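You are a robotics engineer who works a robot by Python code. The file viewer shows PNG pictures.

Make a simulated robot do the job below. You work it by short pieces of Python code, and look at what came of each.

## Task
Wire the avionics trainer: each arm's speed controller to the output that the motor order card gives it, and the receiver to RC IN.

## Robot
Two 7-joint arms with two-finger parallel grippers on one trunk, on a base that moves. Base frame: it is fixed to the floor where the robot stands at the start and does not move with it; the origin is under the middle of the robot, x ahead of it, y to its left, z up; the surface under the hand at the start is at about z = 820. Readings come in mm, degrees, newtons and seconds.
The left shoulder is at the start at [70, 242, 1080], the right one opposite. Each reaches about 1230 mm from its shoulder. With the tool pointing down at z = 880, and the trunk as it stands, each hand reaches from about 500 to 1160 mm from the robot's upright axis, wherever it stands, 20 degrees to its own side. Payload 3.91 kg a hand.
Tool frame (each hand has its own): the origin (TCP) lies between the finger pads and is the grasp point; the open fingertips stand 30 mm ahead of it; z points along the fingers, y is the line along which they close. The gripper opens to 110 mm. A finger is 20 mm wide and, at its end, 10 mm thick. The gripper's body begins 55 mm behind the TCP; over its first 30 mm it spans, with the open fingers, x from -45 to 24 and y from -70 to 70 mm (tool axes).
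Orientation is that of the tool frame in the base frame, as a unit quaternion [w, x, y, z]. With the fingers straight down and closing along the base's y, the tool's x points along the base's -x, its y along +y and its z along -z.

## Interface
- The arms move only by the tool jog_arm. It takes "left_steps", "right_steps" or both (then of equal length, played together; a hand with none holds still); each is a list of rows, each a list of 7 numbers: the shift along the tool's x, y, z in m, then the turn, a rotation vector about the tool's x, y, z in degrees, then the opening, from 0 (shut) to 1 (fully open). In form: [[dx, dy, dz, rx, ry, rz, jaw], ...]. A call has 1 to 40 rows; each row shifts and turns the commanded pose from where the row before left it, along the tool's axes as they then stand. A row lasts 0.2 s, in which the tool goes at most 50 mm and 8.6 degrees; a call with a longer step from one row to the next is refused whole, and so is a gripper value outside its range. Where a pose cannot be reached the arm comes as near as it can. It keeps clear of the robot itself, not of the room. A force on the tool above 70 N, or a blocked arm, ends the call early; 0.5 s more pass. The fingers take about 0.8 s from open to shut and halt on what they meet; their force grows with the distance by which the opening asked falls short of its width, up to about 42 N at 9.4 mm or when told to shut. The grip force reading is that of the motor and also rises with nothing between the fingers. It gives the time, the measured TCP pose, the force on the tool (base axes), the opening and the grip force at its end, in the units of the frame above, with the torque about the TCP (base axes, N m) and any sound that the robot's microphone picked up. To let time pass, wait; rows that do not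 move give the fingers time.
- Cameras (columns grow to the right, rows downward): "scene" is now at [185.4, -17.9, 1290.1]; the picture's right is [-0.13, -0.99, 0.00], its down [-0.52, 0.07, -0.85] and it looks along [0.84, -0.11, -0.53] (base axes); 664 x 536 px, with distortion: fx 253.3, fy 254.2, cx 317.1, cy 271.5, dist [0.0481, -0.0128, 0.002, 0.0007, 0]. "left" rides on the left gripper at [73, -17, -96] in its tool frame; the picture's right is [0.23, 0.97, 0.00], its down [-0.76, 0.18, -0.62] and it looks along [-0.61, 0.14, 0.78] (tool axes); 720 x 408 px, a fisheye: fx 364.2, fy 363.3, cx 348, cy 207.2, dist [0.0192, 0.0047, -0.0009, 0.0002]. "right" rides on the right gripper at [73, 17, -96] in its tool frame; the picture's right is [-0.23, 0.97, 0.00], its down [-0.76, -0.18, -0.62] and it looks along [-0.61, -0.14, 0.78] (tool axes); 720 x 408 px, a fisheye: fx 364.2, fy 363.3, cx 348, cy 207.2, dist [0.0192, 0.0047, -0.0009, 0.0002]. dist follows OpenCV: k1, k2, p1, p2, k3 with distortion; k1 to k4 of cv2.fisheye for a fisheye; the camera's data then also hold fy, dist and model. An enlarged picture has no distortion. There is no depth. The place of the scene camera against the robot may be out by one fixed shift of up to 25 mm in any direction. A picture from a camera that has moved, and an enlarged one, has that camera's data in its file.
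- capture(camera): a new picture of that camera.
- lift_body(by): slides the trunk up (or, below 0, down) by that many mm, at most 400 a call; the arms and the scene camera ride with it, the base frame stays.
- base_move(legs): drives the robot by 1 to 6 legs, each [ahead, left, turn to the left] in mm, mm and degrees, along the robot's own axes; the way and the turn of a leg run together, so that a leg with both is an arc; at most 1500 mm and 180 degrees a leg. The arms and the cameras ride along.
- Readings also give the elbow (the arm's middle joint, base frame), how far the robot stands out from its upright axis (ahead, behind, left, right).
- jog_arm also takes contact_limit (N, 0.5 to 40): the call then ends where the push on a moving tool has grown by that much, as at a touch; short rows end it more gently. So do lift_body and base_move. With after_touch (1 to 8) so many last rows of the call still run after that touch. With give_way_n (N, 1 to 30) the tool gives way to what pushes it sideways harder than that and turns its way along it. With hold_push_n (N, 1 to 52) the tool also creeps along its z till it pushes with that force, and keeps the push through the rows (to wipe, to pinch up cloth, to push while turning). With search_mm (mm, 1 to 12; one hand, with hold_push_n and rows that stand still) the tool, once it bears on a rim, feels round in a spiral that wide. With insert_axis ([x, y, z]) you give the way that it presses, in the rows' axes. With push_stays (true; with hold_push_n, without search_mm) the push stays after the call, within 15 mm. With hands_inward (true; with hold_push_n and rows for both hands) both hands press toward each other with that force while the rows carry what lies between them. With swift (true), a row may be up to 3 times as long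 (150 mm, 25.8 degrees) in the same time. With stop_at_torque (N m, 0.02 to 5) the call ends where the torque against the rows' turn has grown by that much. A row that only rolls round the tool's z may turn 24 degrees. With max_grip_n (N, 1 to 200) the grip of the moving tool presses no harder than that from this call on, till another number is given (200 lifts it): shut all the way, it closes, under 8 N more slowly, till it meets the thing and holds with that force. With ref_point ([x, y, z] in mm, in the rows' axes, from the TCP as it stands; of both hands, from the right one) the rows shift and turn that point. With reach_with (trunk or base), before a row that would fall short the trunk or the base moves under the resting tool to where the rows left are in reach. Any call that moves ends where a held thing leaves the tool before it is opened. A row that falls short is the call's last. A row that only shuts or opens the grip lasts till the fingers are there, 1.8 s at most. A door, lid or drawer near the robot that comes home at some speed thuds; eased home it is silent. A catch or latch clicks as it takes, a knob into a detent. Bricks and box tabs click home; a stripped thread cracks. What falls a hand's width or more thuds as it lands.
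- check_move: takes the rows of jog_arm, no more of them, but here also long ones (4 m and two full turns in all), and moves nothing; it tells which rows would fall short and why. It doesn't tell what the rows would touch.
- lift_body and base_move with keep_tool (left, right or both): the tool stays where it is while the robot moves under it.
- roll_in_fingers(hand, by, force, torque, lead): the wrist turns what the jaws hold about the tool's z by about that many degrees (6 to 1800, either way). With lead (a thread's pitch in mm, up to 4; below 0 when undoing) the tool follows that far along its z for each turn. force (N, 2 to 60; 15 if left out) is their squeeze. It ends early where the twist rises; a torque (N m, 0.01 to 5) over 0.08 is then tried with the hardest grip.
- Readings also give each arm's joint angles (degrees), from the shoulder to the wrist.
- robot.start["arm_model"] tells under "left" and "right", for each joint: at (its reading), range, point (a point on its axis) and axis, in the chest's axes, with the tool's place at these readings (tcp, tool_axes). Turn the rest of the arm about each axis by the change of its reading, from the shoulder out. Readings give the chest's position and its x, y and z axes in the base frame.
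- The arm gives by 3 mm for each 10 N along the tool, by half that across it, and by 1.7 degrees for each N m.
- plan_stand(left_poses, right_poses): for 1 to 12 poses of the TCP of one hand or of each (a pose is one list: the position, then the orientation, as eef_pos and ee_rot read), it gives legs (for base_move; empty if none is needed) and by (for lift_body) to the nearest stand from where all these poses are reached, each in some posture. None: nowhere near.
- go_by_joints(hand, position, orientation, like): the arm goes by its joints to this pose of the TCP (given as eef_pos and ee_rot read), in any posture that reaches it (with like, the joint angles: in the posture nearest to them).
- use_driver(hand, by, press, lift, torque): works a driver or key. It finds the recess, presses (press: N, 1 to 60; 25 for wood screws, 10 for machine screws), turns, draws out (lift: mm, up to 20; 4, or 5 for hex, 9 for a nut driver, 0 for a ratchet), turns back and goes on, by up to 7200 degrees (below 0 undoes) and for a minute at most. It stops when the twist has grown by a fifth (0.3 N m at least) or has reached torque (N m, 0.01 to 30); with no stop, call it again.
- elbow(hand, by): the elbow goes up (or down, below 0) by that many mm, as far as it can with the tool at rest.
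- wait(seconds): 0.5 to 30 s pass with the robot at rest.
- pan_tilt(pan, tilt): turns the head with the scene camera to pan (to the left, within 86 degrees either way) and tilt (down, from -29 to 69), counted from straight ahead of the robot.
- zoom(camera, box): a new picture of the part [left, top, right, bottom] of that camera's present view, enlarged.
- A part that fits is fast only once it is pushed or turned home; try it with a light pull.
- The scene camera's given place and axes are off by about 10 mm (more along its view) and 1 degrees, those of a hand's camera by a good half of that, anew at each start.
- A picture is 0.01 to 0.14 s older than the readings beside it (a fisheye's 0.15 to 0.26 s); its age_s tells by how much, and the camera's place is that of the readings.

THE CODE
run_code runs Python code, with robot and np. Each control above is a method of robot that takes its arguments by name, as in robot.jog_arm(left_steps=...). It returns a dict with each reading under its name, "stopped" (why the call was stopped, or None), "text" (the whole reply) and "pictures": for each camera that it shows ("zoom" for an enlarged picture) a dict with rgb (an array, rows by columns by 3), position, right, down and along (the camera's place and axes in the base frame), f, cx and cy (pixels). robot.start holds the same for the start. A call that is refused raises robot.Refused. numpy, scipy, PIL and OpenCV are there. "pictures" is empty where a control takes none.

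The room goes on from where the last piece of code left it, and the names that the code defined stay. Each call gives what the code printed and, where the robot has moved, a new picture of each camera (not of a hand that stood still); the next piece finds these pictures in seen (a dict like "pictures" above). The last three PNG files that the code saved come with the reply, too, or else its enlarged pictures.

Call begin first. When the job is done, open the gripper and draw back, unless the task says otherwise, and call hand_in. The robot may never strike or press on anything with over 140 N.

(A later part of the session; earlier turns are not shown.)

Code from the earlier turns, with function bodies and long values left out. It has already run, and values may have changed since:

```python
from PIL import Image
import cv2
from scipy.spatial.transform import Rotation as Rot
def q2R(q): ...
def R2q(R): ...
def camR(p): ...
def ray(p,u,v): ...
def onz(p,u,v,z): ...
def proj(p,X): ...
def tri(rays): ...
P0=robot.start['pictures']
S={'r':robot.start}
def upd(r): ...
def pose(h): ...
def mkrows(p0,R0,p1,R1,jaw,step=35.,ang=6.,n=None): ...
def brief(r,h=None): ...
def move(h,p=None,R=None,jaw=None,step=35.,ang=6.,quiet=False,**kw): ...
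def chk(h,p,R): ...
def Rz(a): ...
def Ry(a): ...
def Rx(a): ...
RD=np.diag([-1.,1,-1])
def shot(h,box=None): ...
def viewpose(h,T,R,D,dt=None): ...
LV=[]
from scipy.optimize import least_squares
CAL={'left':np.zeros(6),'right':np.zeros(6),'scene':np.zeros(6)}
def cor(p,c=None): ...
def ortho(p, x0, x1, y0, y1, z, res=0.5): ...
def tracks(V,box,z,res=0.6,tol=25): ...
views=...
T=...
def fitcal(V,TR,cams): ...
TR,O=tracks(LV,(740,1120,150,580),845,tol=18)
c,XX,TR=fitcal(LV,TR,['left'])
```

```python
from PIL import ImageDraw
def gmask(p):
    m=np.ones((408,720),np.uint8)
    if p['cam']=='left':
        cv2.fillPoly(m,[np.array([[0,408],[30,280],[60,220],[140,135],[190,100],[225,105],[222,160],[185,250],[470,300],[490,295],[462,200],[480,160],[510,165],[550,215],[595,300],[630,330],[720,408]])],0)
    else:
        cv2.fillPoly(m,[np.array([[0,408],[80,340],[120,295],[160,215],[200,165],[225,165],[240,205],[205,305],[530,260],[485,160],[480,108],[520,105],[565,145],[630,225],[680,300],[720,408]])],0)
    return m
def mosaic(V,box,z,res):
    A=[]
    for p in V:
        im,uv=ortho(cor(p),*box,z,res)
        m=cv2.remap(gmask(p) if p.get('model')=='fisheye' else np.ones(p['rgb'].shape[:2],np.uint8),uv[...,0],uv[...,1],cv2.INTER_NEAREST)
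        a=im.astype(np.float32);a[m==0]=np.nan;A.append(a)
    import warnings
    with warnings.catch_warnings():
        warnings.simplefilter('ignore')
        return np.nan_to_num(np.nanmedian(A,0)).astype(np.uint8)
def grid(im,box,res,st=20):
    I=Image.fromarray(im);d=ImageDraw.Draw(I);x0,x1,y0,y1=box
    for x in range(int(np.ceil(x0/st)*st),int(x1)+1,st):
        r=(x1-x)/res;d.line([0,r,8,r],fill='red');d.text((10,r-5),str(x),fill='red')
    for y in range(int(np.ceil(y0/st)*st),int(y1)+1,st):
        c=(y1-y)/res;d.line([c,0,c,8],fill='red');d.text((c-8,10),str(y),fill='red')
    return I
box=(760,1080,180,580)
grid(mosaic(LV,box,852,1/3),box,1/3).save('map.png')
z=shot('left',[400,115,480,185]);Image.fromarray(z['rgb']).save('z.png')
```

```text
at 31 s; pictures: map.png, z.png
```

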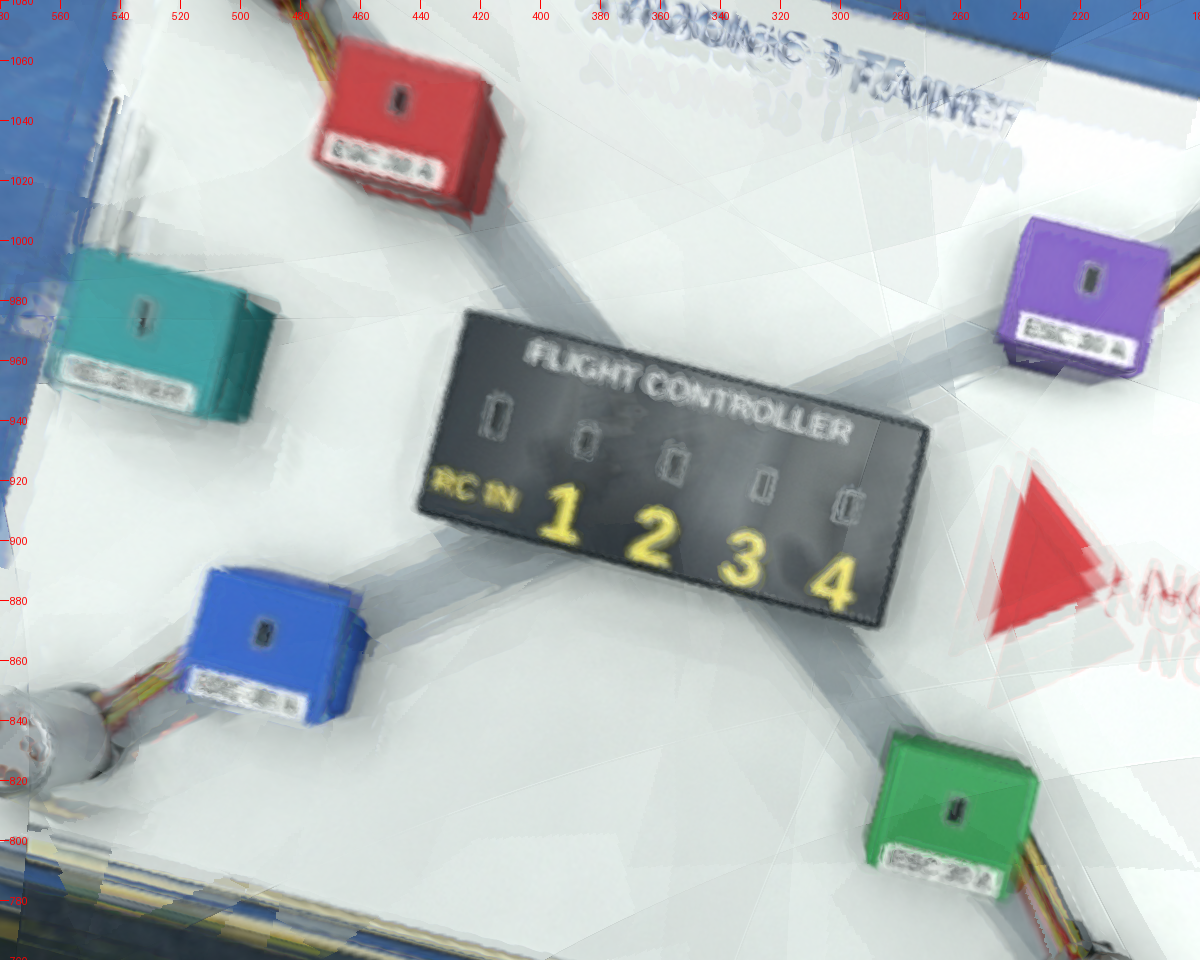

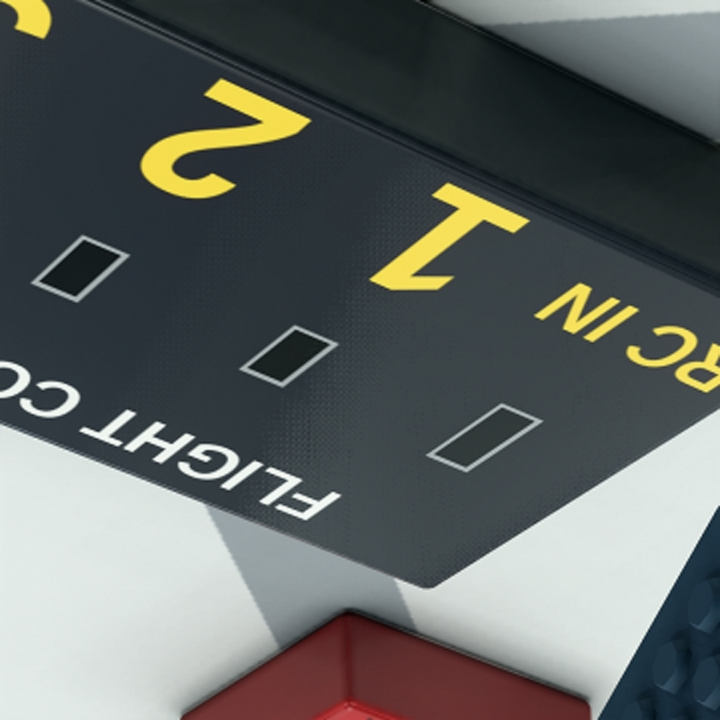

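```python
SOCK={'RC':[941.5,414.5,852.5],'1':[933.3,384.8,852.5],'2':[925.5,355.5,852.5],'3':[918.3,325.8,852.5],'4':[911,297,852.5],'red':[1046.7,447,851],'teal':[974.3,532,851],'blue':[869,491.7,851],'purple':[987,216.3,851],'green':[810.3,261.3,851]}
p0r=dict(P0['right']);p0r['cam']='right';p0l=dict(P0['left']);p0l['cam']='left'
box=(480,1340,-480,700)
grid(mosaic(LV+[p0r,p0l],box,823,1.0),box,1.0,50).save('map.png')
AM=robot.start['arm_model']
def fk(h,q):
    m=AM[h];R=np.eye(3);t=np.zeros(3);pts=[];ax=[]
    for i in range(7):
        a=np.array(m['axis'][i]);a=a/np.linalg.norm(a);p=np.array(m['point'][i])
        pts.append(R@p+t);ax.append(R@a)
        Ri=Rot.from_rotvec(a*np.radians(q[i]-m['at'][i])).as_matrix()
        t=t+R@(p-Ri@p);R=R@Ri
    return R@np.array(m['tcp'])+t,R@np.array(m['tool_axes']).T,np.array(pts),np.array(ax)
r=S['r'];CR=np.array(r['chest axes']).T;CP=np.array(r['chest position'])
for h in ['left','right']:
    p,R,pts,_=fk(h,r[h+'_joint angles']);print(CR@p+CP,pose(h)[0],np.degrees(Rot.from_matrix(CR@R@pose(h)[1].T).as_rotvec()),CR@pts[3]+CP)
def ik(h,p,R,base,q0=None,tries=6):
    # base=(x,y,heading,chest z)
    B=Rz(base[2]);pl=B.T@(np.array(p)-[base[0],base[1],base[3]])-[11,0,0];Rl=B.T@R
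    rg=np.array(AM[h]['range']);mid=rg.mean(1);hw=(rg[:,1]-rg[:,0])/2
    best=None;rng=np.random.default_rng(0)
    for k in range(tries):
        q=np.array(q0 if (q0 is not None and k==0) else AM[h]['at'],float)
        if k>0 or q0 is None: q[6]=[-120,0,120][k%3]
        if k>2: q[4]=rng.uniform(-150,0)
        q=np.clip(q,rg[:,0]+3,rg[:,1]-3)
        for it in range(60):
            pp,RR,pts,ax=fk(h,q)
            e=np.r_[(pl-pp)/300,Rot.from_matrix(Rl@RR.T).as_rotvec()]
            J=np.array([np.r_[np.cross(a,pp-x)/300,a] for a,x in zip(ax,pts)]).T
            Ji=J.T@np.linalg.inv(J@J.T+1e-3*np.eye(6))
            dq=Ji@e+(np.eye(7)-Ji@J)@(-0.3*((q-mid)/hw)**5)*(it<50)
            dq=np.degrees(dq);dq*=min(1,20/np.abs(dq).max())
            q=np.clip(q+dq,rg[:,0],rg[:,1])
        err=np.linalg.norm(e)*300;mg=(hw-np.abs(q-mid)).min()
        sc=mg if err<3 else -err
        if best is None or sc>best[0]: best=(round(sc,1),q.round(0),(B@(pts[3]+[11,0,0])+[base[0],base[1],base[3]]).round(0))
    return best
TILT=35
def Rins(head): return Rz(head)@Ry(-TILT)@RD
def Rpick(g): return Rz(g+180)@Ry(90-TILT)@RD
print(Rins(75.6),Rpick(90))
import time;t0=time.time()
tests=[('right',[930,380,890],Rins(75.6)),('right',[910,280,890],Rins(75.6)),('left',[1047,460,890],Rins(-104.4)),('left',[810,280,890],Rins(-104.4)),('left',[987,230,890],Rins(-104.4)),('left',[974,550,890],Rins(-104.4)),('right',[890,-40,845],Rpick(85)),('left',[790,-40,845],Rpick(70)),('right',[790,-270,845],Rpick(90)),('right',[1190,280,845],Rpick(85)),('left',[1190,280,845],Rpick(85)),('left',[740,50,845],Rpick(0))]
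for base in [(230,100,0,1300),(230,100,-10,1400)]:
    print(base)
    for h,p,R in tests: print(' ',h,p,ik(h,p,R,base,tries=3))
print(time.time()-t0)
```

```text
[ 784.75  295.17 1008.35] [794.8 294.9 998.3] [ 0.05 -0.59  0.07] [ 385.7   680.51 1133.21]
[ 738.5  -379.13 1083.74] [ 748.4 -379.4 1074.5] [-0.01 -0.5   0.1 ] [ 394.49 -675.42 1060.76]
[[-0.2  -0.97  0.14]
 [-0.79  0.25  0.56]
 [-0.57  0.   -0.82]] [[ 0.    1.    0.  ]
 [ 0.57 -0.    0.82]
 [ 0.82  0.   -0.57]]
(230, 100, 0, 1300)
  right [930, 380, 890] (np.float64(13.6), array([  89.,    6., -118.,   92., -105.,   28., -158.]), array([ 842., -162., 1283.]))
  right [910, 280, 890] (np.float64(20.0), array([  94.,   13., -125.,  102., -112.,   23., -152.]), array([ 834., -238., 1325.]))
  left [1047, 460, 890] (np.float64(42.0), array([ 65.,  53., -80.,  80., -67.,  73.,  93.]), array([ 624.,  754., 1158.]))
  left [810, 280, 890] (np.float64(25.4), array([ 52.,  59., -75., 119., -87.,  60., 125.]), array([ 551.,  789., 1121.]))
  left [987, 230, 890] (np.float64(49.0), array([ 63.,  44., -81.,  95., -78.,  64., 117.]), array([ 674.,  694., 1124.]))
  left [974, 550, 890] (np.float64(41.4), array([ 60.,  64., -77.,  87., -66.,  74.,  89.]), array([ 543.,  811., 1174.]))
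  right [890, -40, 845] (np.float64(36.4), array([ 38.,  53., -64., 108., -79.,  43., -57.]), array([ 535., -552., 1035.]))
  left [790, -40, 845] (np.float64(-27.7), array([  83.,   -9., -124.,   93., -102.,  113.,  172.]), array([ 824.,  224., 1227.]))
  right [790, -270, 845] (np.float64(34.8), array([ 28.,  75., -59., 109., -51.,  49., -91.]), array([ 397., -656., 1162.]))
  right [1190, 280, 845] (np.float64(29.3), array([ 61.,   6., -72.,  48., -70.,  48., -69.]), array([ 781., -166., 1051.]))
  left [1190, 280, 845] (np.float64(15.4), array([  79.,    9., -117.,   52., -121.,  100.,  135.]), array([ 828.,  398., 1187.]))
  left [740, 50, 845] (np.float64(0.0), array([  83.,    8., -133.,  126., -164.,  100.,  138.]), array([ 834.,  394., 1219.]))
(230, 100, -10, 1400)
  right [930, 380, 890] (np.float64(14.0), array([  36.,   -6.,  -63.,   79., -137.,   68.,  158.]), array([ 602., -121.,  984.]))
  right [910, 280, 890] (np.float64(17.9), array([  31.,    2.,  -57.,   90., -137.,   73.,  154.]), array([ 554., -190.,  949.]))
  left [1047, 460, 890] (np.float64(48.8), array([ 50.,  62., -72.,  79., -67.,  66.,  88.]), array([ 644.,  744., 1229.]))
  left [810, 280, 890] (np.float64(27.6), array([ 34.,  67., -67., 116., -91.,  51., 120.]), array([ 573.,  778., 1208.]))
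  left [987, 230, 890] (np.float64(49.4), array([ 49.,  53., -73.,  95., -82.,  58., 113.]), array([ 684.,  686., 1182.]))
  left [974, 550, 890] (np.float64(50.2), array([ 43.,  72., -69.,  85., -63.,  65.,  82.]), array([ 574.,  798., 1264.]))
  right [890, -40, 845] (np.float64(50.1), array([ 41.,  38., -72.,  94., -77.,  44., -69.]), array([ 505., -507., 1077.]))
  left [790, -40, 845] (np.float64(-27.0), array([  83.,   -7., -136.,   90.,  -96.,  100., -172.]), array([ 845.,  148., 1310.]))
  right [790, -270, 845] (np.float64(47.4), array([ 30.,  57., -61.,  97., -63.,  58., -91.]), array([ 360., -610., 1133.]))
  right [1190, 280, 845] (np.float64(-22.0), array([ 56., -15., -67.,  22., -71.,  54., -88.]), array([ 726.,   13., 1183.]))
  left [1190, 280, 845] (np.float64(18.5), array([  72.,   20., -114.,   52., -125.,   96.,  140.]), array([ 852.,  389., 1228.]))
  left [740, 50, 845] (np.float64(-7.8), array([  80.,    9., -144.,  121., -164.,   99.,  151.]), array([ 870.,  300., 1281.]))
5.621531963348389
at 31 s; pictures: map.png
```

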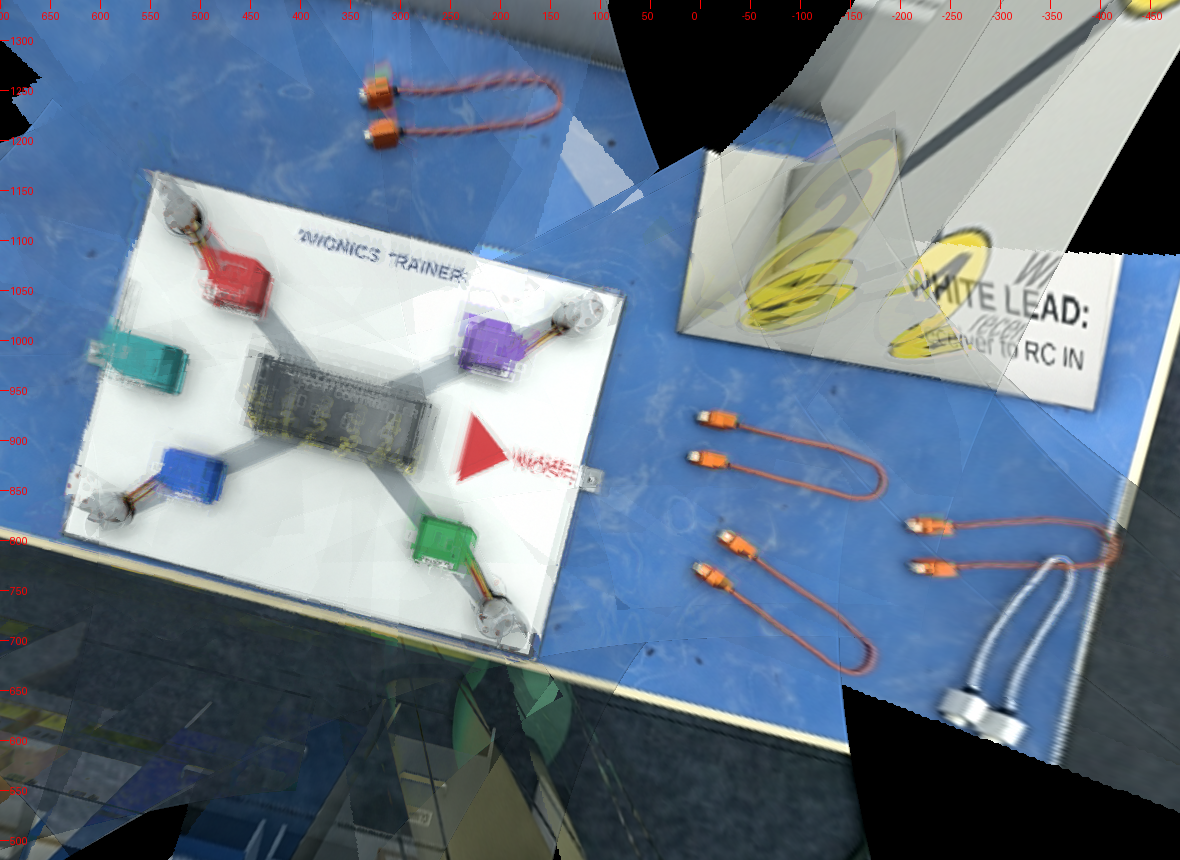

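```python
for base in [(130,100,0,1300),(200,120,0,1400),(200,100,-11,1400)]:
    print(base)
    for h,p in [('left',[760,0,845]),('right',[760,0,845]),('right',[630,-270,845])]:
        o=[]
        for g in [-90,-60,-30,0,30,60,90,120,160]:
            b=ik(h,p,Rpick(g),base,tries=3);o.append((g,int(b[0]),int(b[1][5]),int(b[1][6])))
        print(' ',h,p,o)
    for h,p,R in [tests[0],tests[2],tests[3],tests[9]]: print(' ',h,p,ik(h,p,R,base,tries=3))
```

```text
(130, 100, 0, 1300)
  left [760, 0, 845] [(-90, 37, 36, -34), (-60, 19, 52, -2), (-30, -96, 64, 78), (0, 1, 89, 126), (30, 11, 104, 146), (60, 5, 110, 164), (90, -36, 109, -172), (120, 3, 111, -161), (160, 10, 104, -133)]
  right [760, 0, 845] [(-90, -31, 100, -172), (-60, 3, 111, 161), (-30, 8, 103, 139), (0, -69, 81, 128), (30, 2, 60, -4), (60, 25, 38, -9), (90, 34, 44, -57), (120, 44, 67, -84), (160, 25, 90, -112)]
  right [630, -270, 845] [(-90, -16, 99, -172), (-60, 1, 114, 145), (-30, -127, 94, 128), (0, -38, 51, 21), (30, 13, 42, -15), (60, 20, 12, -80), (90, 28, 44, -96), (120, 35, 73, -105), (160, 19, 95, -124)]
  right [930, 380, 890] (np.float64(12.1), array([  46.,    1.,  -55.,   78., -130.,   72.,  160.]), array([ 608., -118.,  945.]))
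  left [1047, 460, 890] (np.float64(37.2), array([ 69.,  42., -82.,  60., -64.,  78.,  86.]), array([ 600.,  681., 1159.]))
  left [810, 280, 890] (np.float64(38.2), array([ 59.,  53., -79., 106., -80.,  63., 118.]), array([ 509.,  754., 1127.]))
  right [1190, 280, 845] (np.float64(-33.6), array([ 63.,  -4., -64.,  25., -69.,  57., -82.]), array([ 691.,    8., 1126.]))
(200, 120, 0, 1400)
  left [760, 0, 845] [(-90, 39, 38, -37), (-60, 13, 51, -20), (-30, -78, 49, -37), (0, -3, 92, 138), (30, 7, 107, 149), (60, 1, 114, 168), (90, -6, 107, -172), (120, 6, 108, -156), (160, 15, 100, -130)]
  right [760, 0, 845] [(-90, 1, 100, -171), (-60, 0, 115, 163), (-30, 0, 104, 145), (0, -67, 86, 149), (30, 7, 53, -28), (60, 27, 37, -26), (90, 34, 35, -67), (120, 43, 64, -89), (160, 28, 86, -114)]
  right [630, -270, 845] [(-90, 0, 99, -169), (-60, -16, 109, 158), (-30, -165, 97, 147), (0, -272, 54, 89), (30, 19, 26, -26), (60, 25, 13, -106), (90, 32, 40, -109), (120, 38, 68, -113), (160, 24, 90, -129)]
  right [930, 380, 890] (np.float64(15.5), array([  33.,    2.,  -52.,   83., -139.,   71.,  157.]), array([ 591., -109.,  965.]))
  left [1047, 460, 890] (np.float64(44.1), array([ 59.,  45., -78.,  69., -69.,  71.,  87.]), array([ 625.,  722., 1202.]))
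  left [810, 280, 890] (np.float64(35.6), array([ 46.,  52., -75., 108., -91.,  58., 120.]), array([ 537.,  769., 1159.]))
  right [1190, 280, 845] (np.float64(14.5), array([ 60.,  -7., -65.,  16., -65.,  56., -93.]), array([ 741.,  -26., 1150.]))
(200, 100, -11, 1400)
  left [760, 0, 845] [(-90, 33, 29, -30), (-60, 14, 52, -25), (-30, -46, 49, -39), (0, -5, 95, 144), (30, 4, 110, 155), (60, -8, 115, 172), (90, 5, 104, -167), (120, 10, 105, -151), (160, 18, 96, -127)]
  right [760, 0, 845] [(-90, -20, 99, -172), (-60, 2, 112, 160), (-30, 2, 101, 143), (0, -52, 81, 148), (30, 4, 53, -24), (60, 31, 37, -22), (90, 39, 42, -64), (120, 47, 68, -88), (160, 26, 89, -115)]
  right [630, -270, 845] [(-90, 0, 97, -171), (-60, -3, 110, 153), (-30, -76, 95, 153), (0, 10, 50, -30), (30, 20, 39, -31), (60, 27, 17, -76), (90, 34, 50, -94), (120, 41, 74, -107), (160, 22, 93, -127)]
  right [930, 380, 890] (np.float64(14.8), array([  41.,   -7.,  -66.,   74., -132.,   65.,  157.]), array([ 599., -122., 1012.]))
  left [1047, 460, 890] (np.float64(47.4), array([ 51.,  61., -73.,  75., -66.,  68.,  86.]), array([ 637.,  727., 1228.]))
  left [810, 280, 890] (np.float64(30.6), array([ 38.,  67., -71., 113., -87.,  50., 118.]), array([ 567.,  770., 1218.]))
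  right [1190, 280, 845] (np.float64(-57.6), array([ 55., -15., -63.,  24., -77.,  55., -87.]), array([ 692.,    3., 1177.]))
at 31 s; pictures: none, as the robot has not moved
```

```python
r=upd(robot.lift_body(by=220));brief(r)
move('left',[650,330,1200],RD)
move('right',[620,-380,1250],RD)
r=upd(robot.base_move(legs=[[170,110,0]]));print(r['text'])
r=upd(robot.pan_tilt(pan=0,tilt=42))
```

```text
left pos [ 794.2  295.6 1216.7] F [ 0.5 -0.1  0.6] T [ 0.    0.01 -0.02] w 110.0 g 0.1 J [  98.   58.  -89.  113. -104.   80. -124.] elb [ 384.  678. 1350.]
right pos [ 750.8 -379.2 1293.7] F [-0.4  0.6 -0.1] T [0.   0.03 0.  ] w 110.0 g 0.0 J [  81.   56.  -58.  103.  -89.  115. -134.] elb [ 394. -677. 1278.]
left pos [ 650.3  330.7 1202.6] F [ 0.4 -0.2  0.6] T [0.01 0.   0.01] w 110.0 g 0.0 J [ 100.   65.  -90.  120.  -83.   95. -124.] elb [ 326.  719. 1348.]
   err [0.3 0.7 2.6] [-0.11  0.11  0.  ]
right pos [ 617.4 -382.2 1247.8] F [ 0.2 -0.1  0.6] T [ 0.    0.03 -0.01] w 110.0 g 0.1 J [  84.   70.  -68.  122.  -83.  105. -128.] elb [ 285. -741. 1309.]
   err [-2.6 -2.2 -2.2] [0.   0.11 0.  ]
time_s: 40.9
left_eef_pos: [815.9, 445.1, 1202.6]
left_ee_rot: [0.0, -0.003, 1.0, -0.001]
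left_wrist_force: [0.3, -0.8, 0.1]
left_wrist_torque: [0.01, -0.02, 0.03]
left_gripper_width: 110.0
left_finger_force: 0.0
left_joint angles: [97.9, 65.4, -89.6, 120.5, -83.5, 94.5, -124.5]
left_elbow: [493.6, 832.8, 1352.6]
right_eef_pos: [788.9, -266.8, 1247.8]
right_ee_rot: [-0.001, -0.003, 1.0, 0.0]
right_wrist_force: [0.2, -0.6, 1.0]
right_wrist_torque: [-0.01, -0.01, 0.01]
right_gripper_width: 110.0
right_finger_force: 0.1
right_joint angles: [84.1, 70.3, -67.5, 122.1, -82.8, 105.2, -127.6]
right_elbow: [460.5, -622.6, 1307.9]
trunk travel left (down, up): [-761.0, 179.0]
robot x, y, heading: [166.2, 108.7, 0.3]
stands out: [708.0, 270.0, 801.0, 830.0]
chest position: [179.4, 112.3, 1315.4]
chest axes: [[1.0, 0.0052, -0.0082], [-0.0052, 1.0, 0.0], [0.0082, 0.0, 1.0]]
head pan, tilt: [-7.7, 31.3]
at 42 s; pictures: scene, right, left
```

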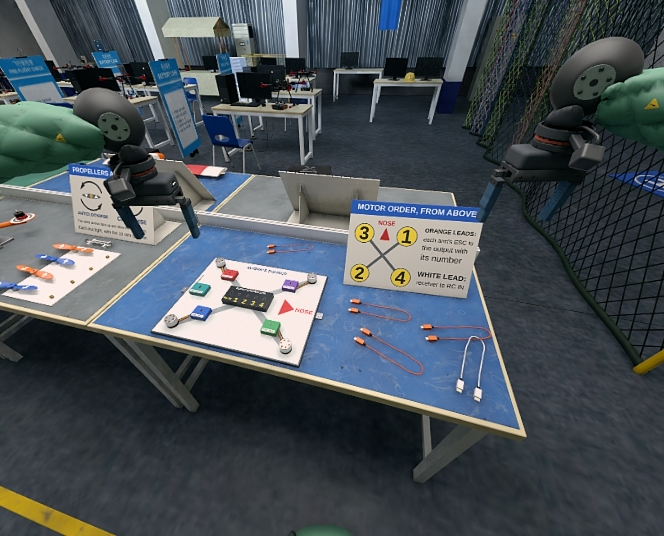

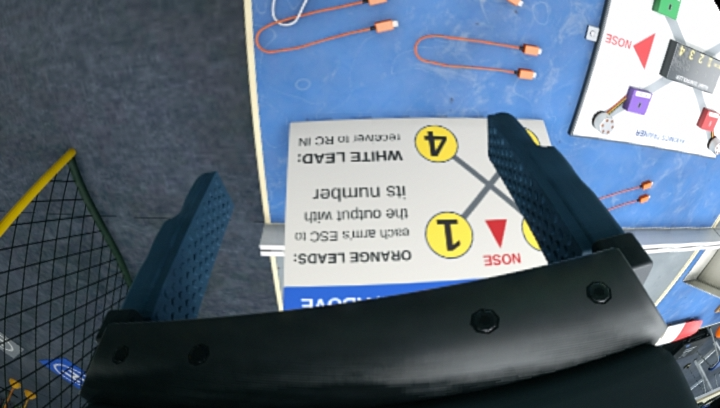

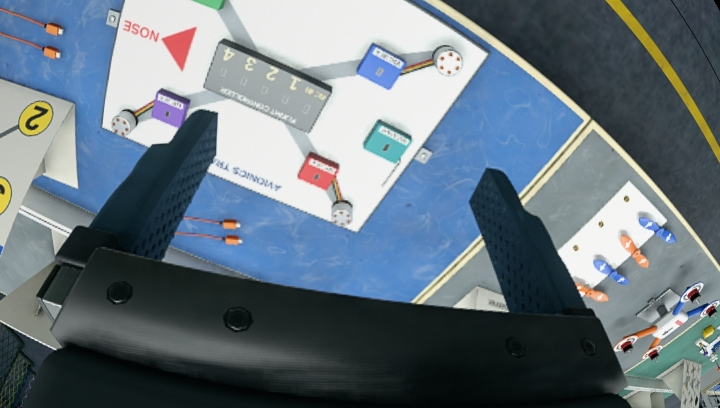

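```python
print({k:v for k,v in seen['left'].items() if k!='rgb'})
p=shot('left');print('check map:',proj(cor(p),[SOCK['blue'],SOCK['red'],SOCK['teal']]))
move('left',[780,720,1200],RD)
move('right',[760,0,1200],RD)
views=[([930,340,845],Rz(0)@Ry(-15)@RD,340),([880,300,845],Rz(25)@Ry(-25)@RD,270),([930,360,845],Rz(-45)@Ry(-10)@RD,300),([930,380,845],Rz(-90)@Ry(15)@RD,300),([960,280,845],Rz(-90)@Ry(20)@RD,250),([900,420,845],Rz(-135)@Ry(15)@RD,270),([930,330,845],Rz(-180)@Ry(15)@RD,330),([920,330,845],Rz(-230)@Ry(0)@RD,270),([930,360,845],Rz(-284)@Ry(-15)@RD,280)]
RV=[]
for T,R,D in views:
    p=viewpose('right',T,R,D); t=chk('right',p,R); print(p,t)
    if 'every row' not in t: continue
    move('right',p,R); upd(robot.wait(seconds=0.5))
    RV.append(shot('right'))
```

```text
{'position': array([ 741.9,  427.3, 1297.3]), 'right': array([-0.23,  0.97, -0.  ]), 'down': array([0.76, 0.18, 0.62]), 'along': array([ 0.61,  0.14, -0.78]), 'f': 364.2, 'cx': 348.0, 'cy': 207.2, 'fy': 363.3, 'dist': array([ 0.02,  0.  , -0.  ,  0.  ]), 'model': 'fisheye', 'age_s': 0.199}
check map: [[377.47  70.09]
 [315.19 175.43]
 [384.31 146.43]]
left pos [ 780.   719.8 1200. ] F [0.  0.1 0.1] T [ 0.01 -0.01 -0.05] w 110.0 g 0.1 J [  96.   86.  -86.  111.  -86.   98. -155.] elb [ 312.  890. 1320.]
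   err [ 0.  -0.2  0. ] [-0.23  0.    0.34]
right pos [ 761.    -0.1 1199. ] F [ 0.6  0.1 -0.2] T [-0.06 -0.02 -0.02] w 110.0 g 0.1 J [ 87.  45. -76. 127. -85. 101. -97.] elb [ 650. -485. 1295.]
   err [ 1.  -0.1 -1. ] [-0.11  0.   -0.23]
[ 827.96  350.28 1046.65] every row is in reach
right pos [ 825.6  350.  1046.8] F [ 0.   0.1 -0.1] T [-0.02 -0.05 -0.02] w 110.0 g 0.0 J [  82.    7.  -90.  102. -113.   92.  -85.] elb [ 777. -158. 1237.]
   err [-2.36 -0.28  0.15] [-0.14  0.3   0.21]
[800.42 268.04 977.07] every row is in reach
right pos [802.6 264.8 976.4] F [-0.4 -0.4  0.4] T [0.   0.02 0.  ] w 110.0 g 0.0 J [  80.   19.  -98.  116. -128.   77. -102.] elb [ 756. -269. 1216.]
   err [ 2.18 -3.24 -0.67] [-0.09 -0.1   0.05]
[ 889.91  410.09 1020.46] every row is in reach
right pos [ 889.9  414.  1021. ] F [0.2 0.  0. ] T [-0.03 -0.02  0.  ] w 110.0 g 0.1 J [  77.   -3.  -84.   81. -112.  100.  -52.] elb [ 763.  -61. 1187.]
   err [-0.01  3.91  0.54] [-0.26  0.17 -0.02]
[ 937.07  363.64 1030.97] every row is in reach
right pos [ 934.8  362.4 1031.6] F [ 0.1  0.3 -0.4] T [ 0.   -0.02  0.  ] w 110.0 g 0.1 J [  67.    6.  -69.   85. -111.   90.  -17.] elb [ 745. -150. 1111.]
   err [-2.27 -1.24  0.63] [ 0.36 -0.08 -0.01]
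[963.06 246.95 979.  ] every row is in reach
right pos [963.5 243.6 980. ] F [ 0.   0.3 -0.1] T [-0.01  0.01 -0.01] w 110.0 g 0.1 J [  62.   17.  -67.   90. -109.   84.  -25.] elb [ 715. -255. 1070.]
   err [ 0.44 -3.35  1.  ] [-0.04  0.11 -0.15]
[ 889.66  403.06 1001.21] every row is in reach
right pos [ 888.2  404.8 1002. ] F [-0.7 -0.7  0. ] T [ 0.    0.01 -0.01] w 110.0 g 0.1 J [  62.    1.  -70.   90. -129.   94.   32.] elb [ 720. -105. 1059.]
   err [-1.46  1.74  0.79] [-0.09 -0.33 -0.08]
[ 916.57  320.52 1060.73] every row is in reach
right pos [ 916.6  320.5 1060.9] F [0.9 0.1 0.8] T [-0.02 -0.01 -0.01] w 110.0 g 0.1 J [  70.    7.  -72.   94. -125.  102.   78.] elb [ 751. -160. 1132.]
   err [ 0.03 -0.02  0.17] [-0.08  0.3  -0.24]
[ 930.43  310.3  1000.88] every row is in reach
right pos [930.9 311.8 999. ] F [-0.5  0.5  0. ] T [0.01 0.   0.  ] w 110.0 g 0.0 J [  68.    7.  -74.   86. -114.  100.  124.] elb [ 746. -157. 1116.]
   err [ 0.47  1.5  -1.88] [ 0.11 -0.3  -0.05]
[908.43 296.12 998.03] every row is in reach
right pos [907.3 295.2 997.9] F [ 0.1 -0.2  0.4] T [ 0.01  0.03 -0.01] w 110.0 g 0.0 J [  54.    9.  -58.   95. -125.   98.  173.] elb [ 687. -180. 1007.]
   err [-1.13 -0.92 -0.13] [ 0.35  0.31 -0.45]
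at 73 s; pictures: scene, right, left
```

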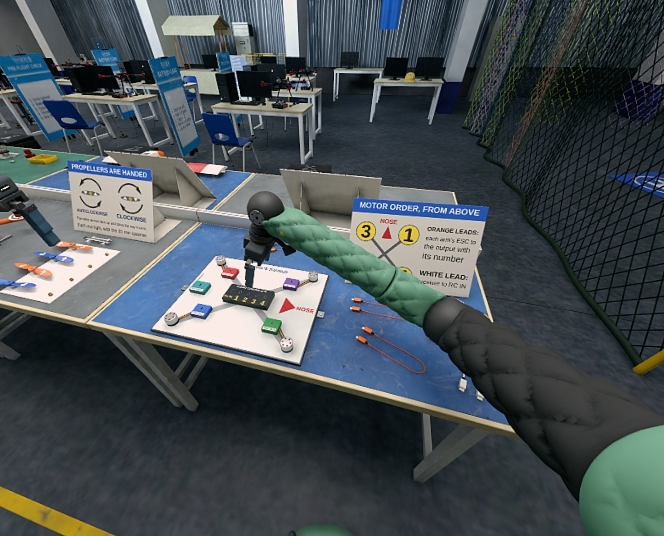

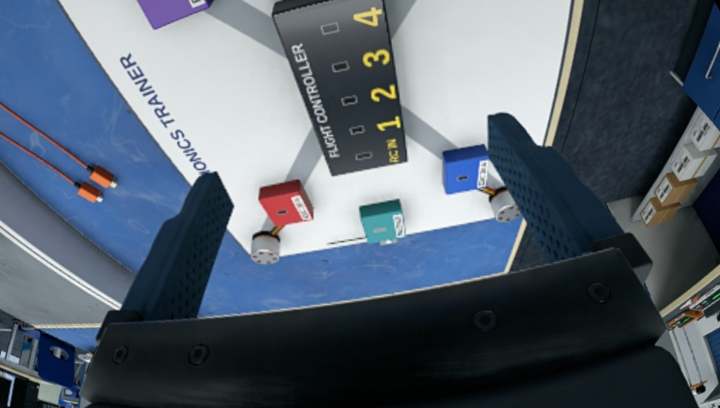

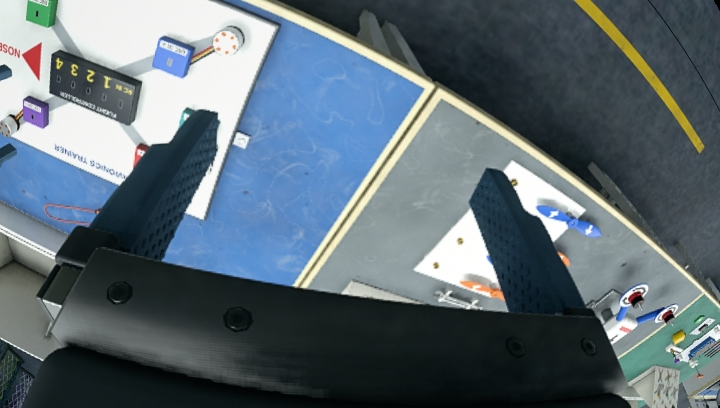

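```python
TRr,O=tracks(RV,(740,1120,150,580),845,tol=18)
TRr=TRr[::max(1,len(TRr)//250)]
print(len(TRr))
c,XX,TRr=fitcal(RV,TRr,['right']);CAL['right']=c
c,XX,TRr=fitcal(RV,TRr,['right']);CAL['right']=c
print(np.histogram(XX[:,2],bins=np.arange(816,866,2)))
box=(760,1080,180,580)
I=grid(mosaic(RV,box,852,1/3),box,1/3);d=ImageDraw.Draw(I)
for k,v in SOCK.items():
    x,y=(box[3]-v[1])*3,(box[1]-v[0])*3;d.ellipse([x-2,y-2,x+2,y+2],fill='cyan')
I.save('map.png')
```

```text
338
cal [-1.36 -1.03 -2.   -0.2   0.36  0.08] med resid 0.8625588359176887 before 1.153917979108417
cal [-1.28 -1.03 -2.5  -0.23  0.34  0.05] med resid 0.7401902200329915 before 1.0715810240628438
(array([  0,   0,   0,   0,   0,   0,   0,   0,   3,  89,  10,   2,   2,   0,   2,   0,   2,  19,  31, 102,  31,   0,   0,   0]), array([816, 818, 820, 822, 824, 826, 828, 830, 832, 834, 836, 838, 840, 842, 844, 846, 848, 850, 852, 854, 856, 858, 860, 862, 864]))
at 73 s; pictures: map.png
```

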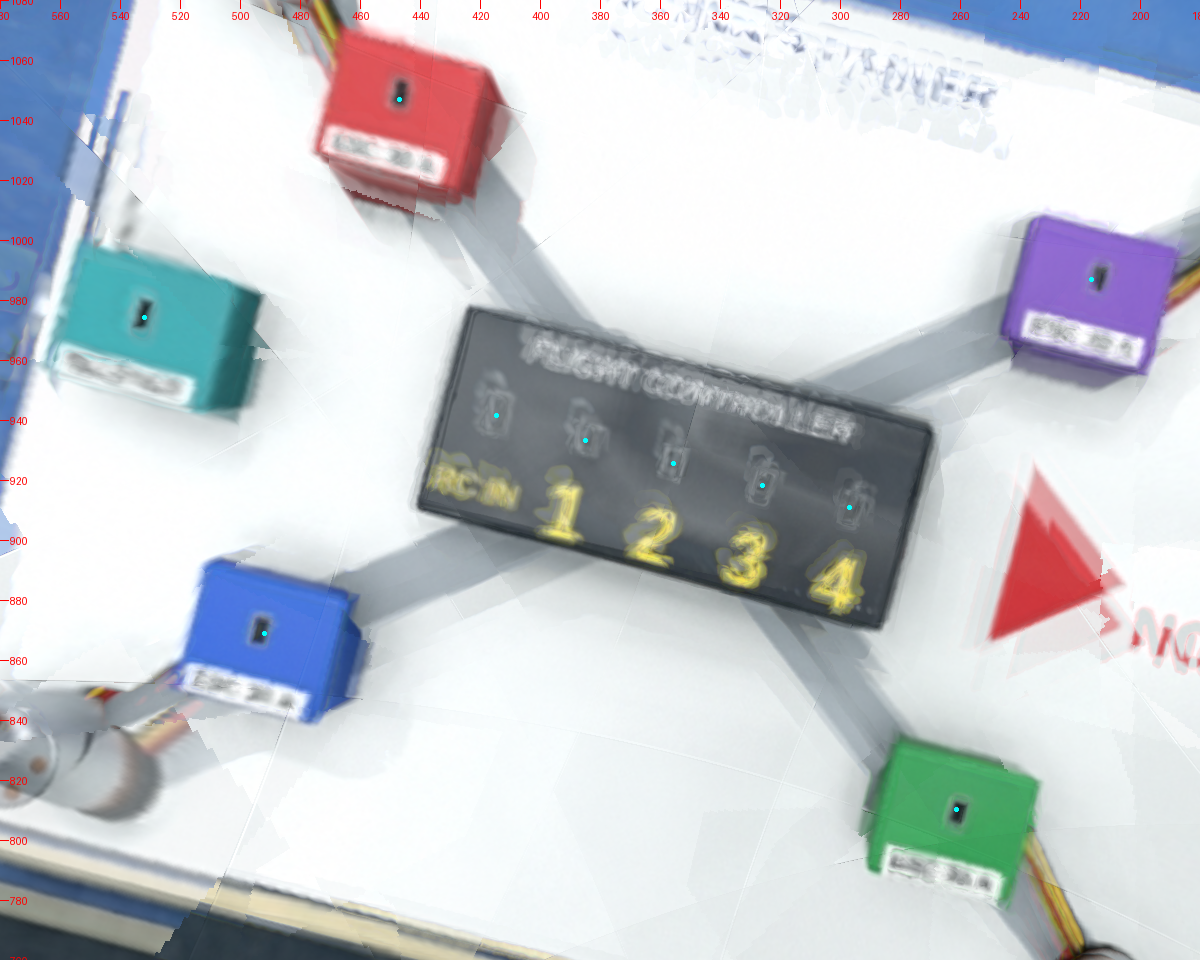

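```python
for a in [-200,-110,-20]:
    move('right',[880,250,1080],Rz(a)@RD,ang=8,quiet=True)
brief(S['r'],'right')
r=upd(robot.elbow(hand='right',by=150));brief(r,'right')
HR=75.6;HL=-104.4
TIP0=np.array([8.4,0,47.6])
def tcp_for(X,R,tip=TIP0): return np.array(X,float)-R@tip
for k in ['RC','4']:
    print(chk('right',tcp_for(np.array(SOCK[k])+[0,0,60],Rins(HR)),Rins(HR)))
```

```text
right pos [ 878.6  251.8 1080.6] F [-0.2 -0.2  0. ] T [ 0.    0.04 -0.01] w 110.0 g 0.1 J [ 84.  16. -86.  99. -96.  94. -77.] elb [ 766. -245. 1252.]
right pos [ 878.9  251.2 1079.7] F [ 1.   0.9 -0.6] T [ 0.   -0.02  0.  ] w 110.0 g 0.1 J [ 101.   14. -107.   99.  -82.   75.  -78.] elb [ 765. -227. 1402.]
every row is in reach
every row is in reach
at 83 s; pictures: scene, right
```

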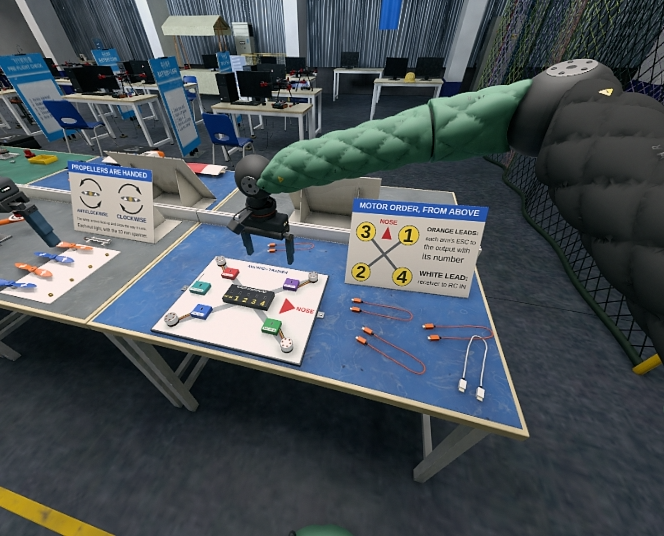

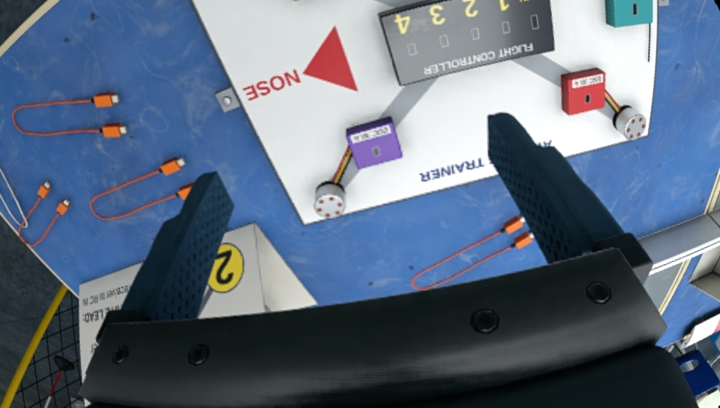

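```python
move('right',tcp_for(np.array(SOCK['RC'])+[0,0,120],Rins(HR)),Rins(HR),jaw=0.15)
move('right',tcp_for(np.array(SOCK['RC'])+[0,0,40],Rins(HR)),Rins(HR))
z=shot('right',[270,60,450,240]);Image.fromarray(z['rgb']).save('z.png')
print(proj(cor(z),SOCK['RC']))
s=shot('scene');u=proj(s,pose('right')[0]);z=shot('scene',[u[0]-60,u[1]-70,u[0]+80,u[1]+40]);Image.fromarray(z['rgb']).save('z2.png')
```

```text
right pos [ 935.4  394.4 1016.4] F [-0.5 -0.1 -0.8] T [-0.01 -0.02 -0.01] w 17.0 g 0.0 J [  95.    9. -111.   90.  -92.   35. -170.] elb [ 779. -175. 1344.]
   err [-1.02 -0.32  0.09] [ 0.06 -0.65 -1.14]
right pos [ 936.   394.7 1016.7] F [-0.5  0.1  0.2] T [ 0.01  0.   -0.03] w 17.0 g 0.0 J [  95.    9. -111.   90.  -92.   35. -170.] elb [ 780. -176. 1345.]
  >> right hand out of reach, approached as far as the arm can: row 1 (row 1: joint 7 at its end (1 is at the shoulder); short by 28.0 mm and 1.0 degrees)
   err [-0.42 -0.02 80.39] [-0.01 -0.56 -1.12]
[ 194.64 -472.25]
at 88 s; pictures: scene, right, z.png, z2.png
```

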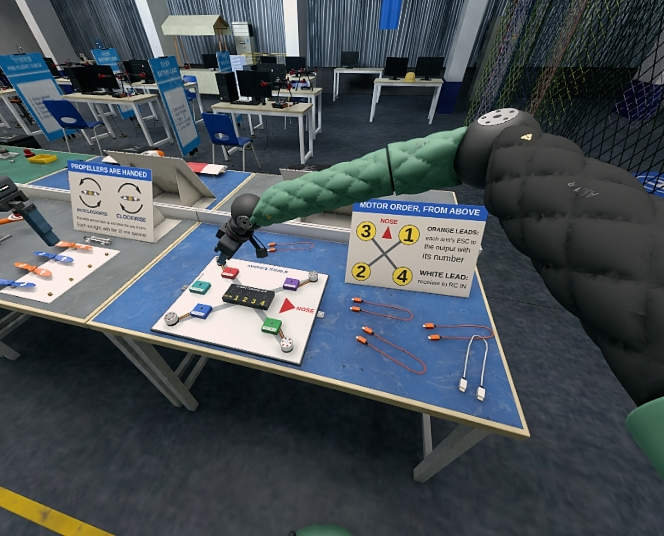

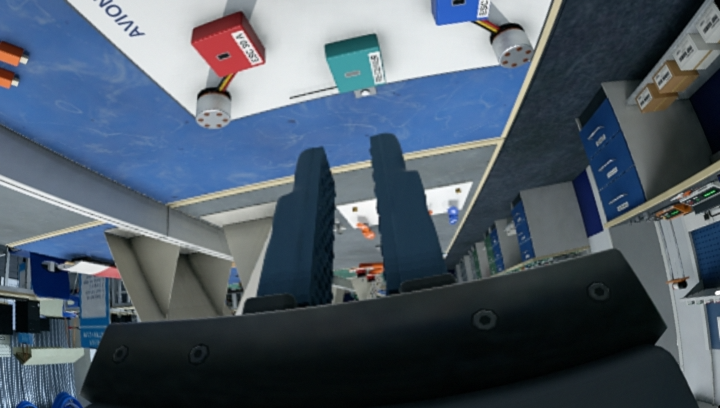

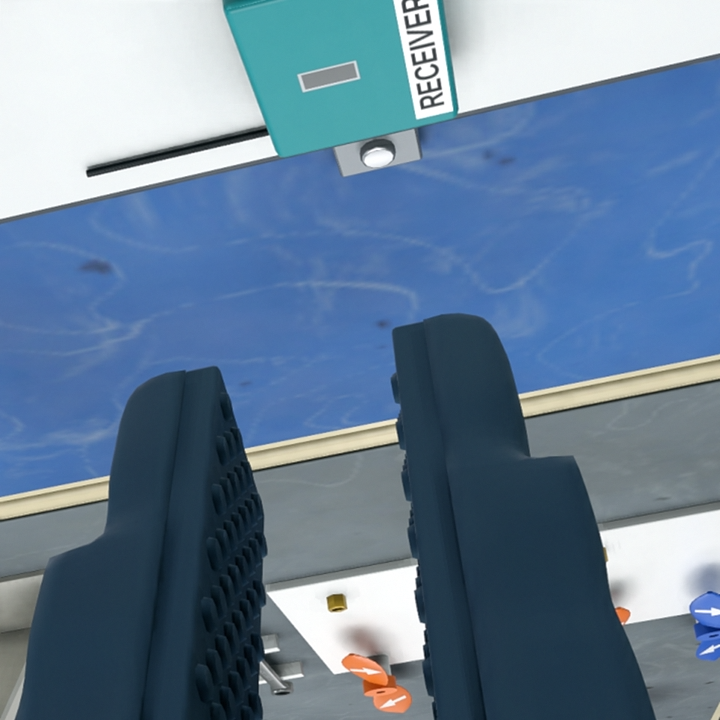

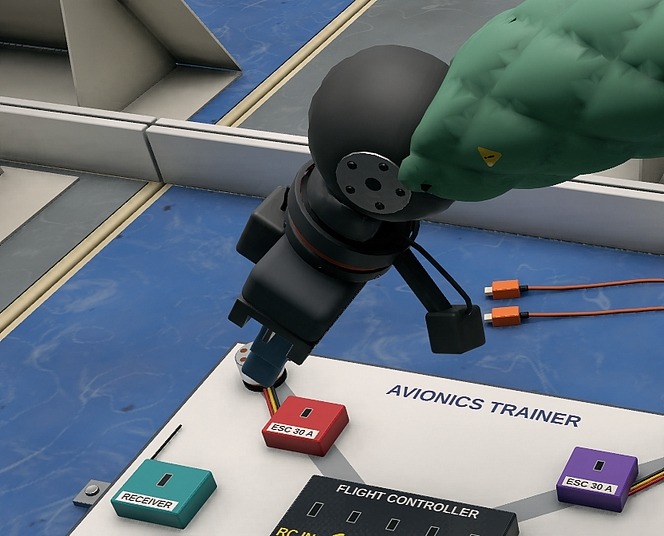

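```python
def ik2(h,p,R,base,ez,flip=False):
    B=Rz(base[2]);pl=B.T@(np.array(p)-[base[0],base[1],base[3]])-[21,0,-10];Rl=B.T@R
    best=None
    for j7 in (-120,0,120):
        q=np.array([80,45,-80,95,-90,70,j7],float)
        if flip: q[4]+=180;q[5]*=-1
        for it in range(40):
            pp,RR,pts,ax=fk(h,q)
            e=np.r_[(pl-pp)/300,Rot.from_matrix(Rl@RR.T).as_rotvec(),(ez-pts[3][2])/300]
            J=np.array([np.r_[np.cross(a,pp-x)/300,a,(np.cross(a,pts[3]-x)[2]/300 if i<3 else 0)] for i,(a,x) in enumerate(zip(ax,pts))]).T
            dq=np.degrees(J.T@np.linalg.solve(J@J.T+1e-4*np.eye(7),e));dq*=min(1,20/np.abs(dq).max());q+=dq
            if np.linalg.norm(e)<1e-3: break
        if np.linalg.norm(e)<1e-2:
            if (q[5]<0)!=flip: q[4]+=180;q[5]*=-1;q[6]+=180
            q=(q+180)%360-180
            return q.round(0)
    return None
tests=[('right','RC',tcp_for(SOCK['RC'],Rins(HR)),Rins(HR)),('right','4',tcp_for(SOCK['4'],Rins(HR)),Rins(HR)),('left','red',tcp_for(SOCK['red'],Rins(HL)),Rins(HL)),('left','green',tcp_for(SOCK['green'],Rins(HL)),Rins(HL)),('left','purple',tcp_for(SOCK['purple'],Rins(HL)),Rins(HL)),('right','pick b',[780,-40,845],Rpick(55)),('right','pick a',[900,-40,845],Rpick(80)),('right','pick w',[640,-280,845],Rpick(160)),('left','pick 215',[740,0,845],Rpick(215)),('left','pick 260',[740,-60,845],Rpick(260))]
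for base in [(166,110,0,1315),(200,300,-14,1315),(170,220,-20,1315),(200,300,-14,1200)]:
    print(base)
    for h,n,p,R in tests: print(' ',h,n,ik2(h,p,R,base,-120),ik2(h,p,R,base,-20))
```

```text
(166, 110, 0, 1315)
  right RC [  77.    8. -102.   84. -103.   40. -176.] [  89.    4. -118.   84.  -91.   27. -174.]
  right 4 [  77.   21. -102.   97. -107.   41. -175.] [  89.   17. -118.   97. -101.   28. -170.]
  left red [ 71.  47. -88.  69. -61.  73.  88.] [  89.   44. -121.   69.  -38.   62.   78.]
  left green [ 69.  55. -93. 111. -78.  54. 121.] [  89.   52. -119.  111.  -66.   41.  115.]
  left purple [ 74.  40. -94.  86. -67.  59. 110.] [  89.   36. -118.   86.  -48.   48.  101.]
  right pick b [  68.   59. -111.  122. -175.   18.   62.] [  90.   51. -139.  122.  147.   22.  110.]
  right pick a [  71.   52. -105.  101.  -46.   23.  -75.] [  90.   45. -132.  101.    4.   18. -116.]
  right pick w [  59.   68.  -93.  108.  -64.   94. -125.] [  90.   62. -133.  108.  -54.   81. -133.]
  left pick 215 [  78.   21. -114.   94.  -41.   56. -101.] [  90.   14. -132.   94.  -18.   49. -117.]
  left pick 260 [  78.   23. -117.  107.  -74.   12.  -42.] [  90.   15. -133.  107.   50.    6. -157.]
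(200, 300, -14, 1315)
  right RC [  77.   11. -103.   92.  -98.   41.  172.] [  89.    7. -118.   92.  -87.   27.  173.]
  right 4 [  76.   24. -102.  101.  -98.   41.  167.] [  89.   20. -118.  101.  -89.   28.  168.]
  left red [ 65.  60. -84.  90. -68.  61. 107.] [  89.   58. -117.   90.  -51.   49.   99.]
  left green [ 69.  56. -97. 121. -94.  45. 148.] [  89.   52. -121.  121.  -88.   31.  148.]
  left purple [ 73.  45. -94.  96. -77.  50. 130.] [  89.   42. -118.   96.  -61.   37.  123.]
  right pick b [  66.   62. -104.  115.  -79.   12.  -42.] [  90.   55. -135.  115.   56.    5. -168.]
  right pick a [  73.   48. -105.   91.  -37.   40.  -91.] [  90.   41. -132.   91.   -5.   35. -114.]
  right pick w [  65.   62.  -96.   93.  -70.  107. -142.] [  90.   56. -132.   93.  -58.   94. -148.]
  left pick 215 [  78.   19. -114.   94.  -38.   44.  -93.] [  90.   11. -132.   94.   -9.   38. -114.]
  left pick 260 [  78.   18. -117.  104. -143.   11.   37.] [  90.   10. -132.  104.  142.   11.  124.]
(170, 220, -20, 1315)
  right RC [  77.   -5. -104.   79.  -91.   41.  166.] [  89.   -9. -119.   79.  -73.   27.  163.]
  right 4 [  77.    8. -103.   90.  -94.   41.  165.] [  89.    4. -118.   90.  -80.   28.  164.]
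  left red [ 52.  70. -69.  87. -66.  66.  99.] [  88.   69. -117.   87.  -48.   54.   91.]
  left green [ 52.  71. -78. 121. -88.  48. 136.] [  89.   69. -122.  121.  -80.   35.  134.]
  left purple [ 66.  59. -86.  98. -74.  53. 122.] [  89.   56. -118.   98.  -59.   41.  115.]
  right pick b [  74.   45. -112.  111. -109.    9.   -6.] [  90.   37. -134.  111.  114.    7.  141.]
  right pick a [  76.   33. -109.   87.  -34.   36.  -89.] [  90.   26. -132.   87.    2.   32. -115.]
  right pick w [  73.   48. -105.   92.  -64.  103. -136.] [  90.   41. -132.   92.  -52.   90. -144.]
  left pick 215 [  76.   35. -112.  100.  -42.   46.  -94.] [  90.   28. -132.  100.  -16.   39. -114.]
  left pick 260 [  76.   35. -116.  111. -137.   10.   25.] [  90.   26. -134.  111.  135.   10.  124.]
(200, 300, -14, 1200)
  right RC [ 76.  13. -90.  97. -99.  54. 173.] [  88.   12. -103.   97.  -90.   42.  174.]
  right 4 [ 75.  26. -89. 106. -97.  54. 168.] [  88.   25. -104.  106.  -89.   42.  169.]
  left red [ 62.  62. -68.  95. -72.  72. 115.] [  87.   63. -101.   95.  -59.   61.  110.]
  left green [ 66.  58. -80. 126. -90.  57. 152.] [  87.   58. -105.  126.  -84.   45.  151.]
  left purple [ 71.  47. -80. 101. -80.  62. 136.] [  88.   47. -103.  101.  -68.   50.  132.]
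  right pick b [ 59.  67. -84. 122. -89.  26. -28.] [  89.   64. -119.  122.  -78.   12.  -33.]
  right pick a [ 69.  53. -89.  99. -51.  48. -74.] [  88.   50. -115.   99.  -30.   39.  -88.]
  right pick w [  59.   66.  -77.  101.  -67.  119. -133.] [  88.   65. -114.  101.  -60.  107. -140.]
  left pick 215 [  76.   24. -100.  101.  -50.   52.  -77.] [  89.   20. -116.  101.  -31.   43.  -91.]
  left pick 260 [  77.   23. -103.  111. -119.   23.   14.] [  89.   19. -117.  111. -136.   13.   40.]
at 88 s; pictures: none, as the robot has not moved
```

```python
move('right',[820,200,1180],Rz(30)@Ry(-30)@RD)
def flip(h):
    J=np.array(S['r'][h+'_joint angles']);J2=J.copy()
    J2[4]=(J[4]+360)%360-180;J2[5]=-J[5];J2[6]=(J[6]+360)%360-180
    p,R=pose(h)
    r=upd(robot.go_by_joints(hand=h,position=list(p),orientation=R2q(R),like=list(J2)));brief(r,h)
flip('right')
move('left',[780,700,1220],Rz(0)@Ry(-20)@RD)
flip('left')
```

```text
right pos [ 819.3  194.7 1182.6] F [0.5 0.1 0.8] T [0.02 0.01 0.01] w 17.0 g 0.1 J [ 114.   26. -110.  123. -107.   59. -106.] elb [ 702. -336. 1505.]
   err [-0.7 -5.3  2.6] [0.19 0.13 0.55]
right pos [ 819.7  193.8 1182.4] F [ 0.2 -0.7  0.1] T [-0.01  0.    0.  ] w 17.0 g 0.2 J [ 111.   27. -107.  123.   73.  -62.   73.] elb [ 709. -342. 1479.]
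left pos [ 777.8  698.8 1218.4] F [ 0.1 -0.1  0.6] T [ 0.03 -0.04  0.01] w 110.0 g 0.0 J [  98.   92.  -86.  120.  -94.   82. -152.] elb [ 255.  895. 1314.]
   err [-2.2 -1.2 -1.6] [ 0.02  0.08 -0.11]
left pos [ 776.6  699.1 1217.3] F [-0.2 -0.4 -0.5] T [-0.02 -0.03  0.01] w 110.0 g 0.1 J [ 90.  92. -78. 120.  86. -82.  28.] elb [ 256.  896. 1316.]
at 104 s; pictures: scene, right, left
```

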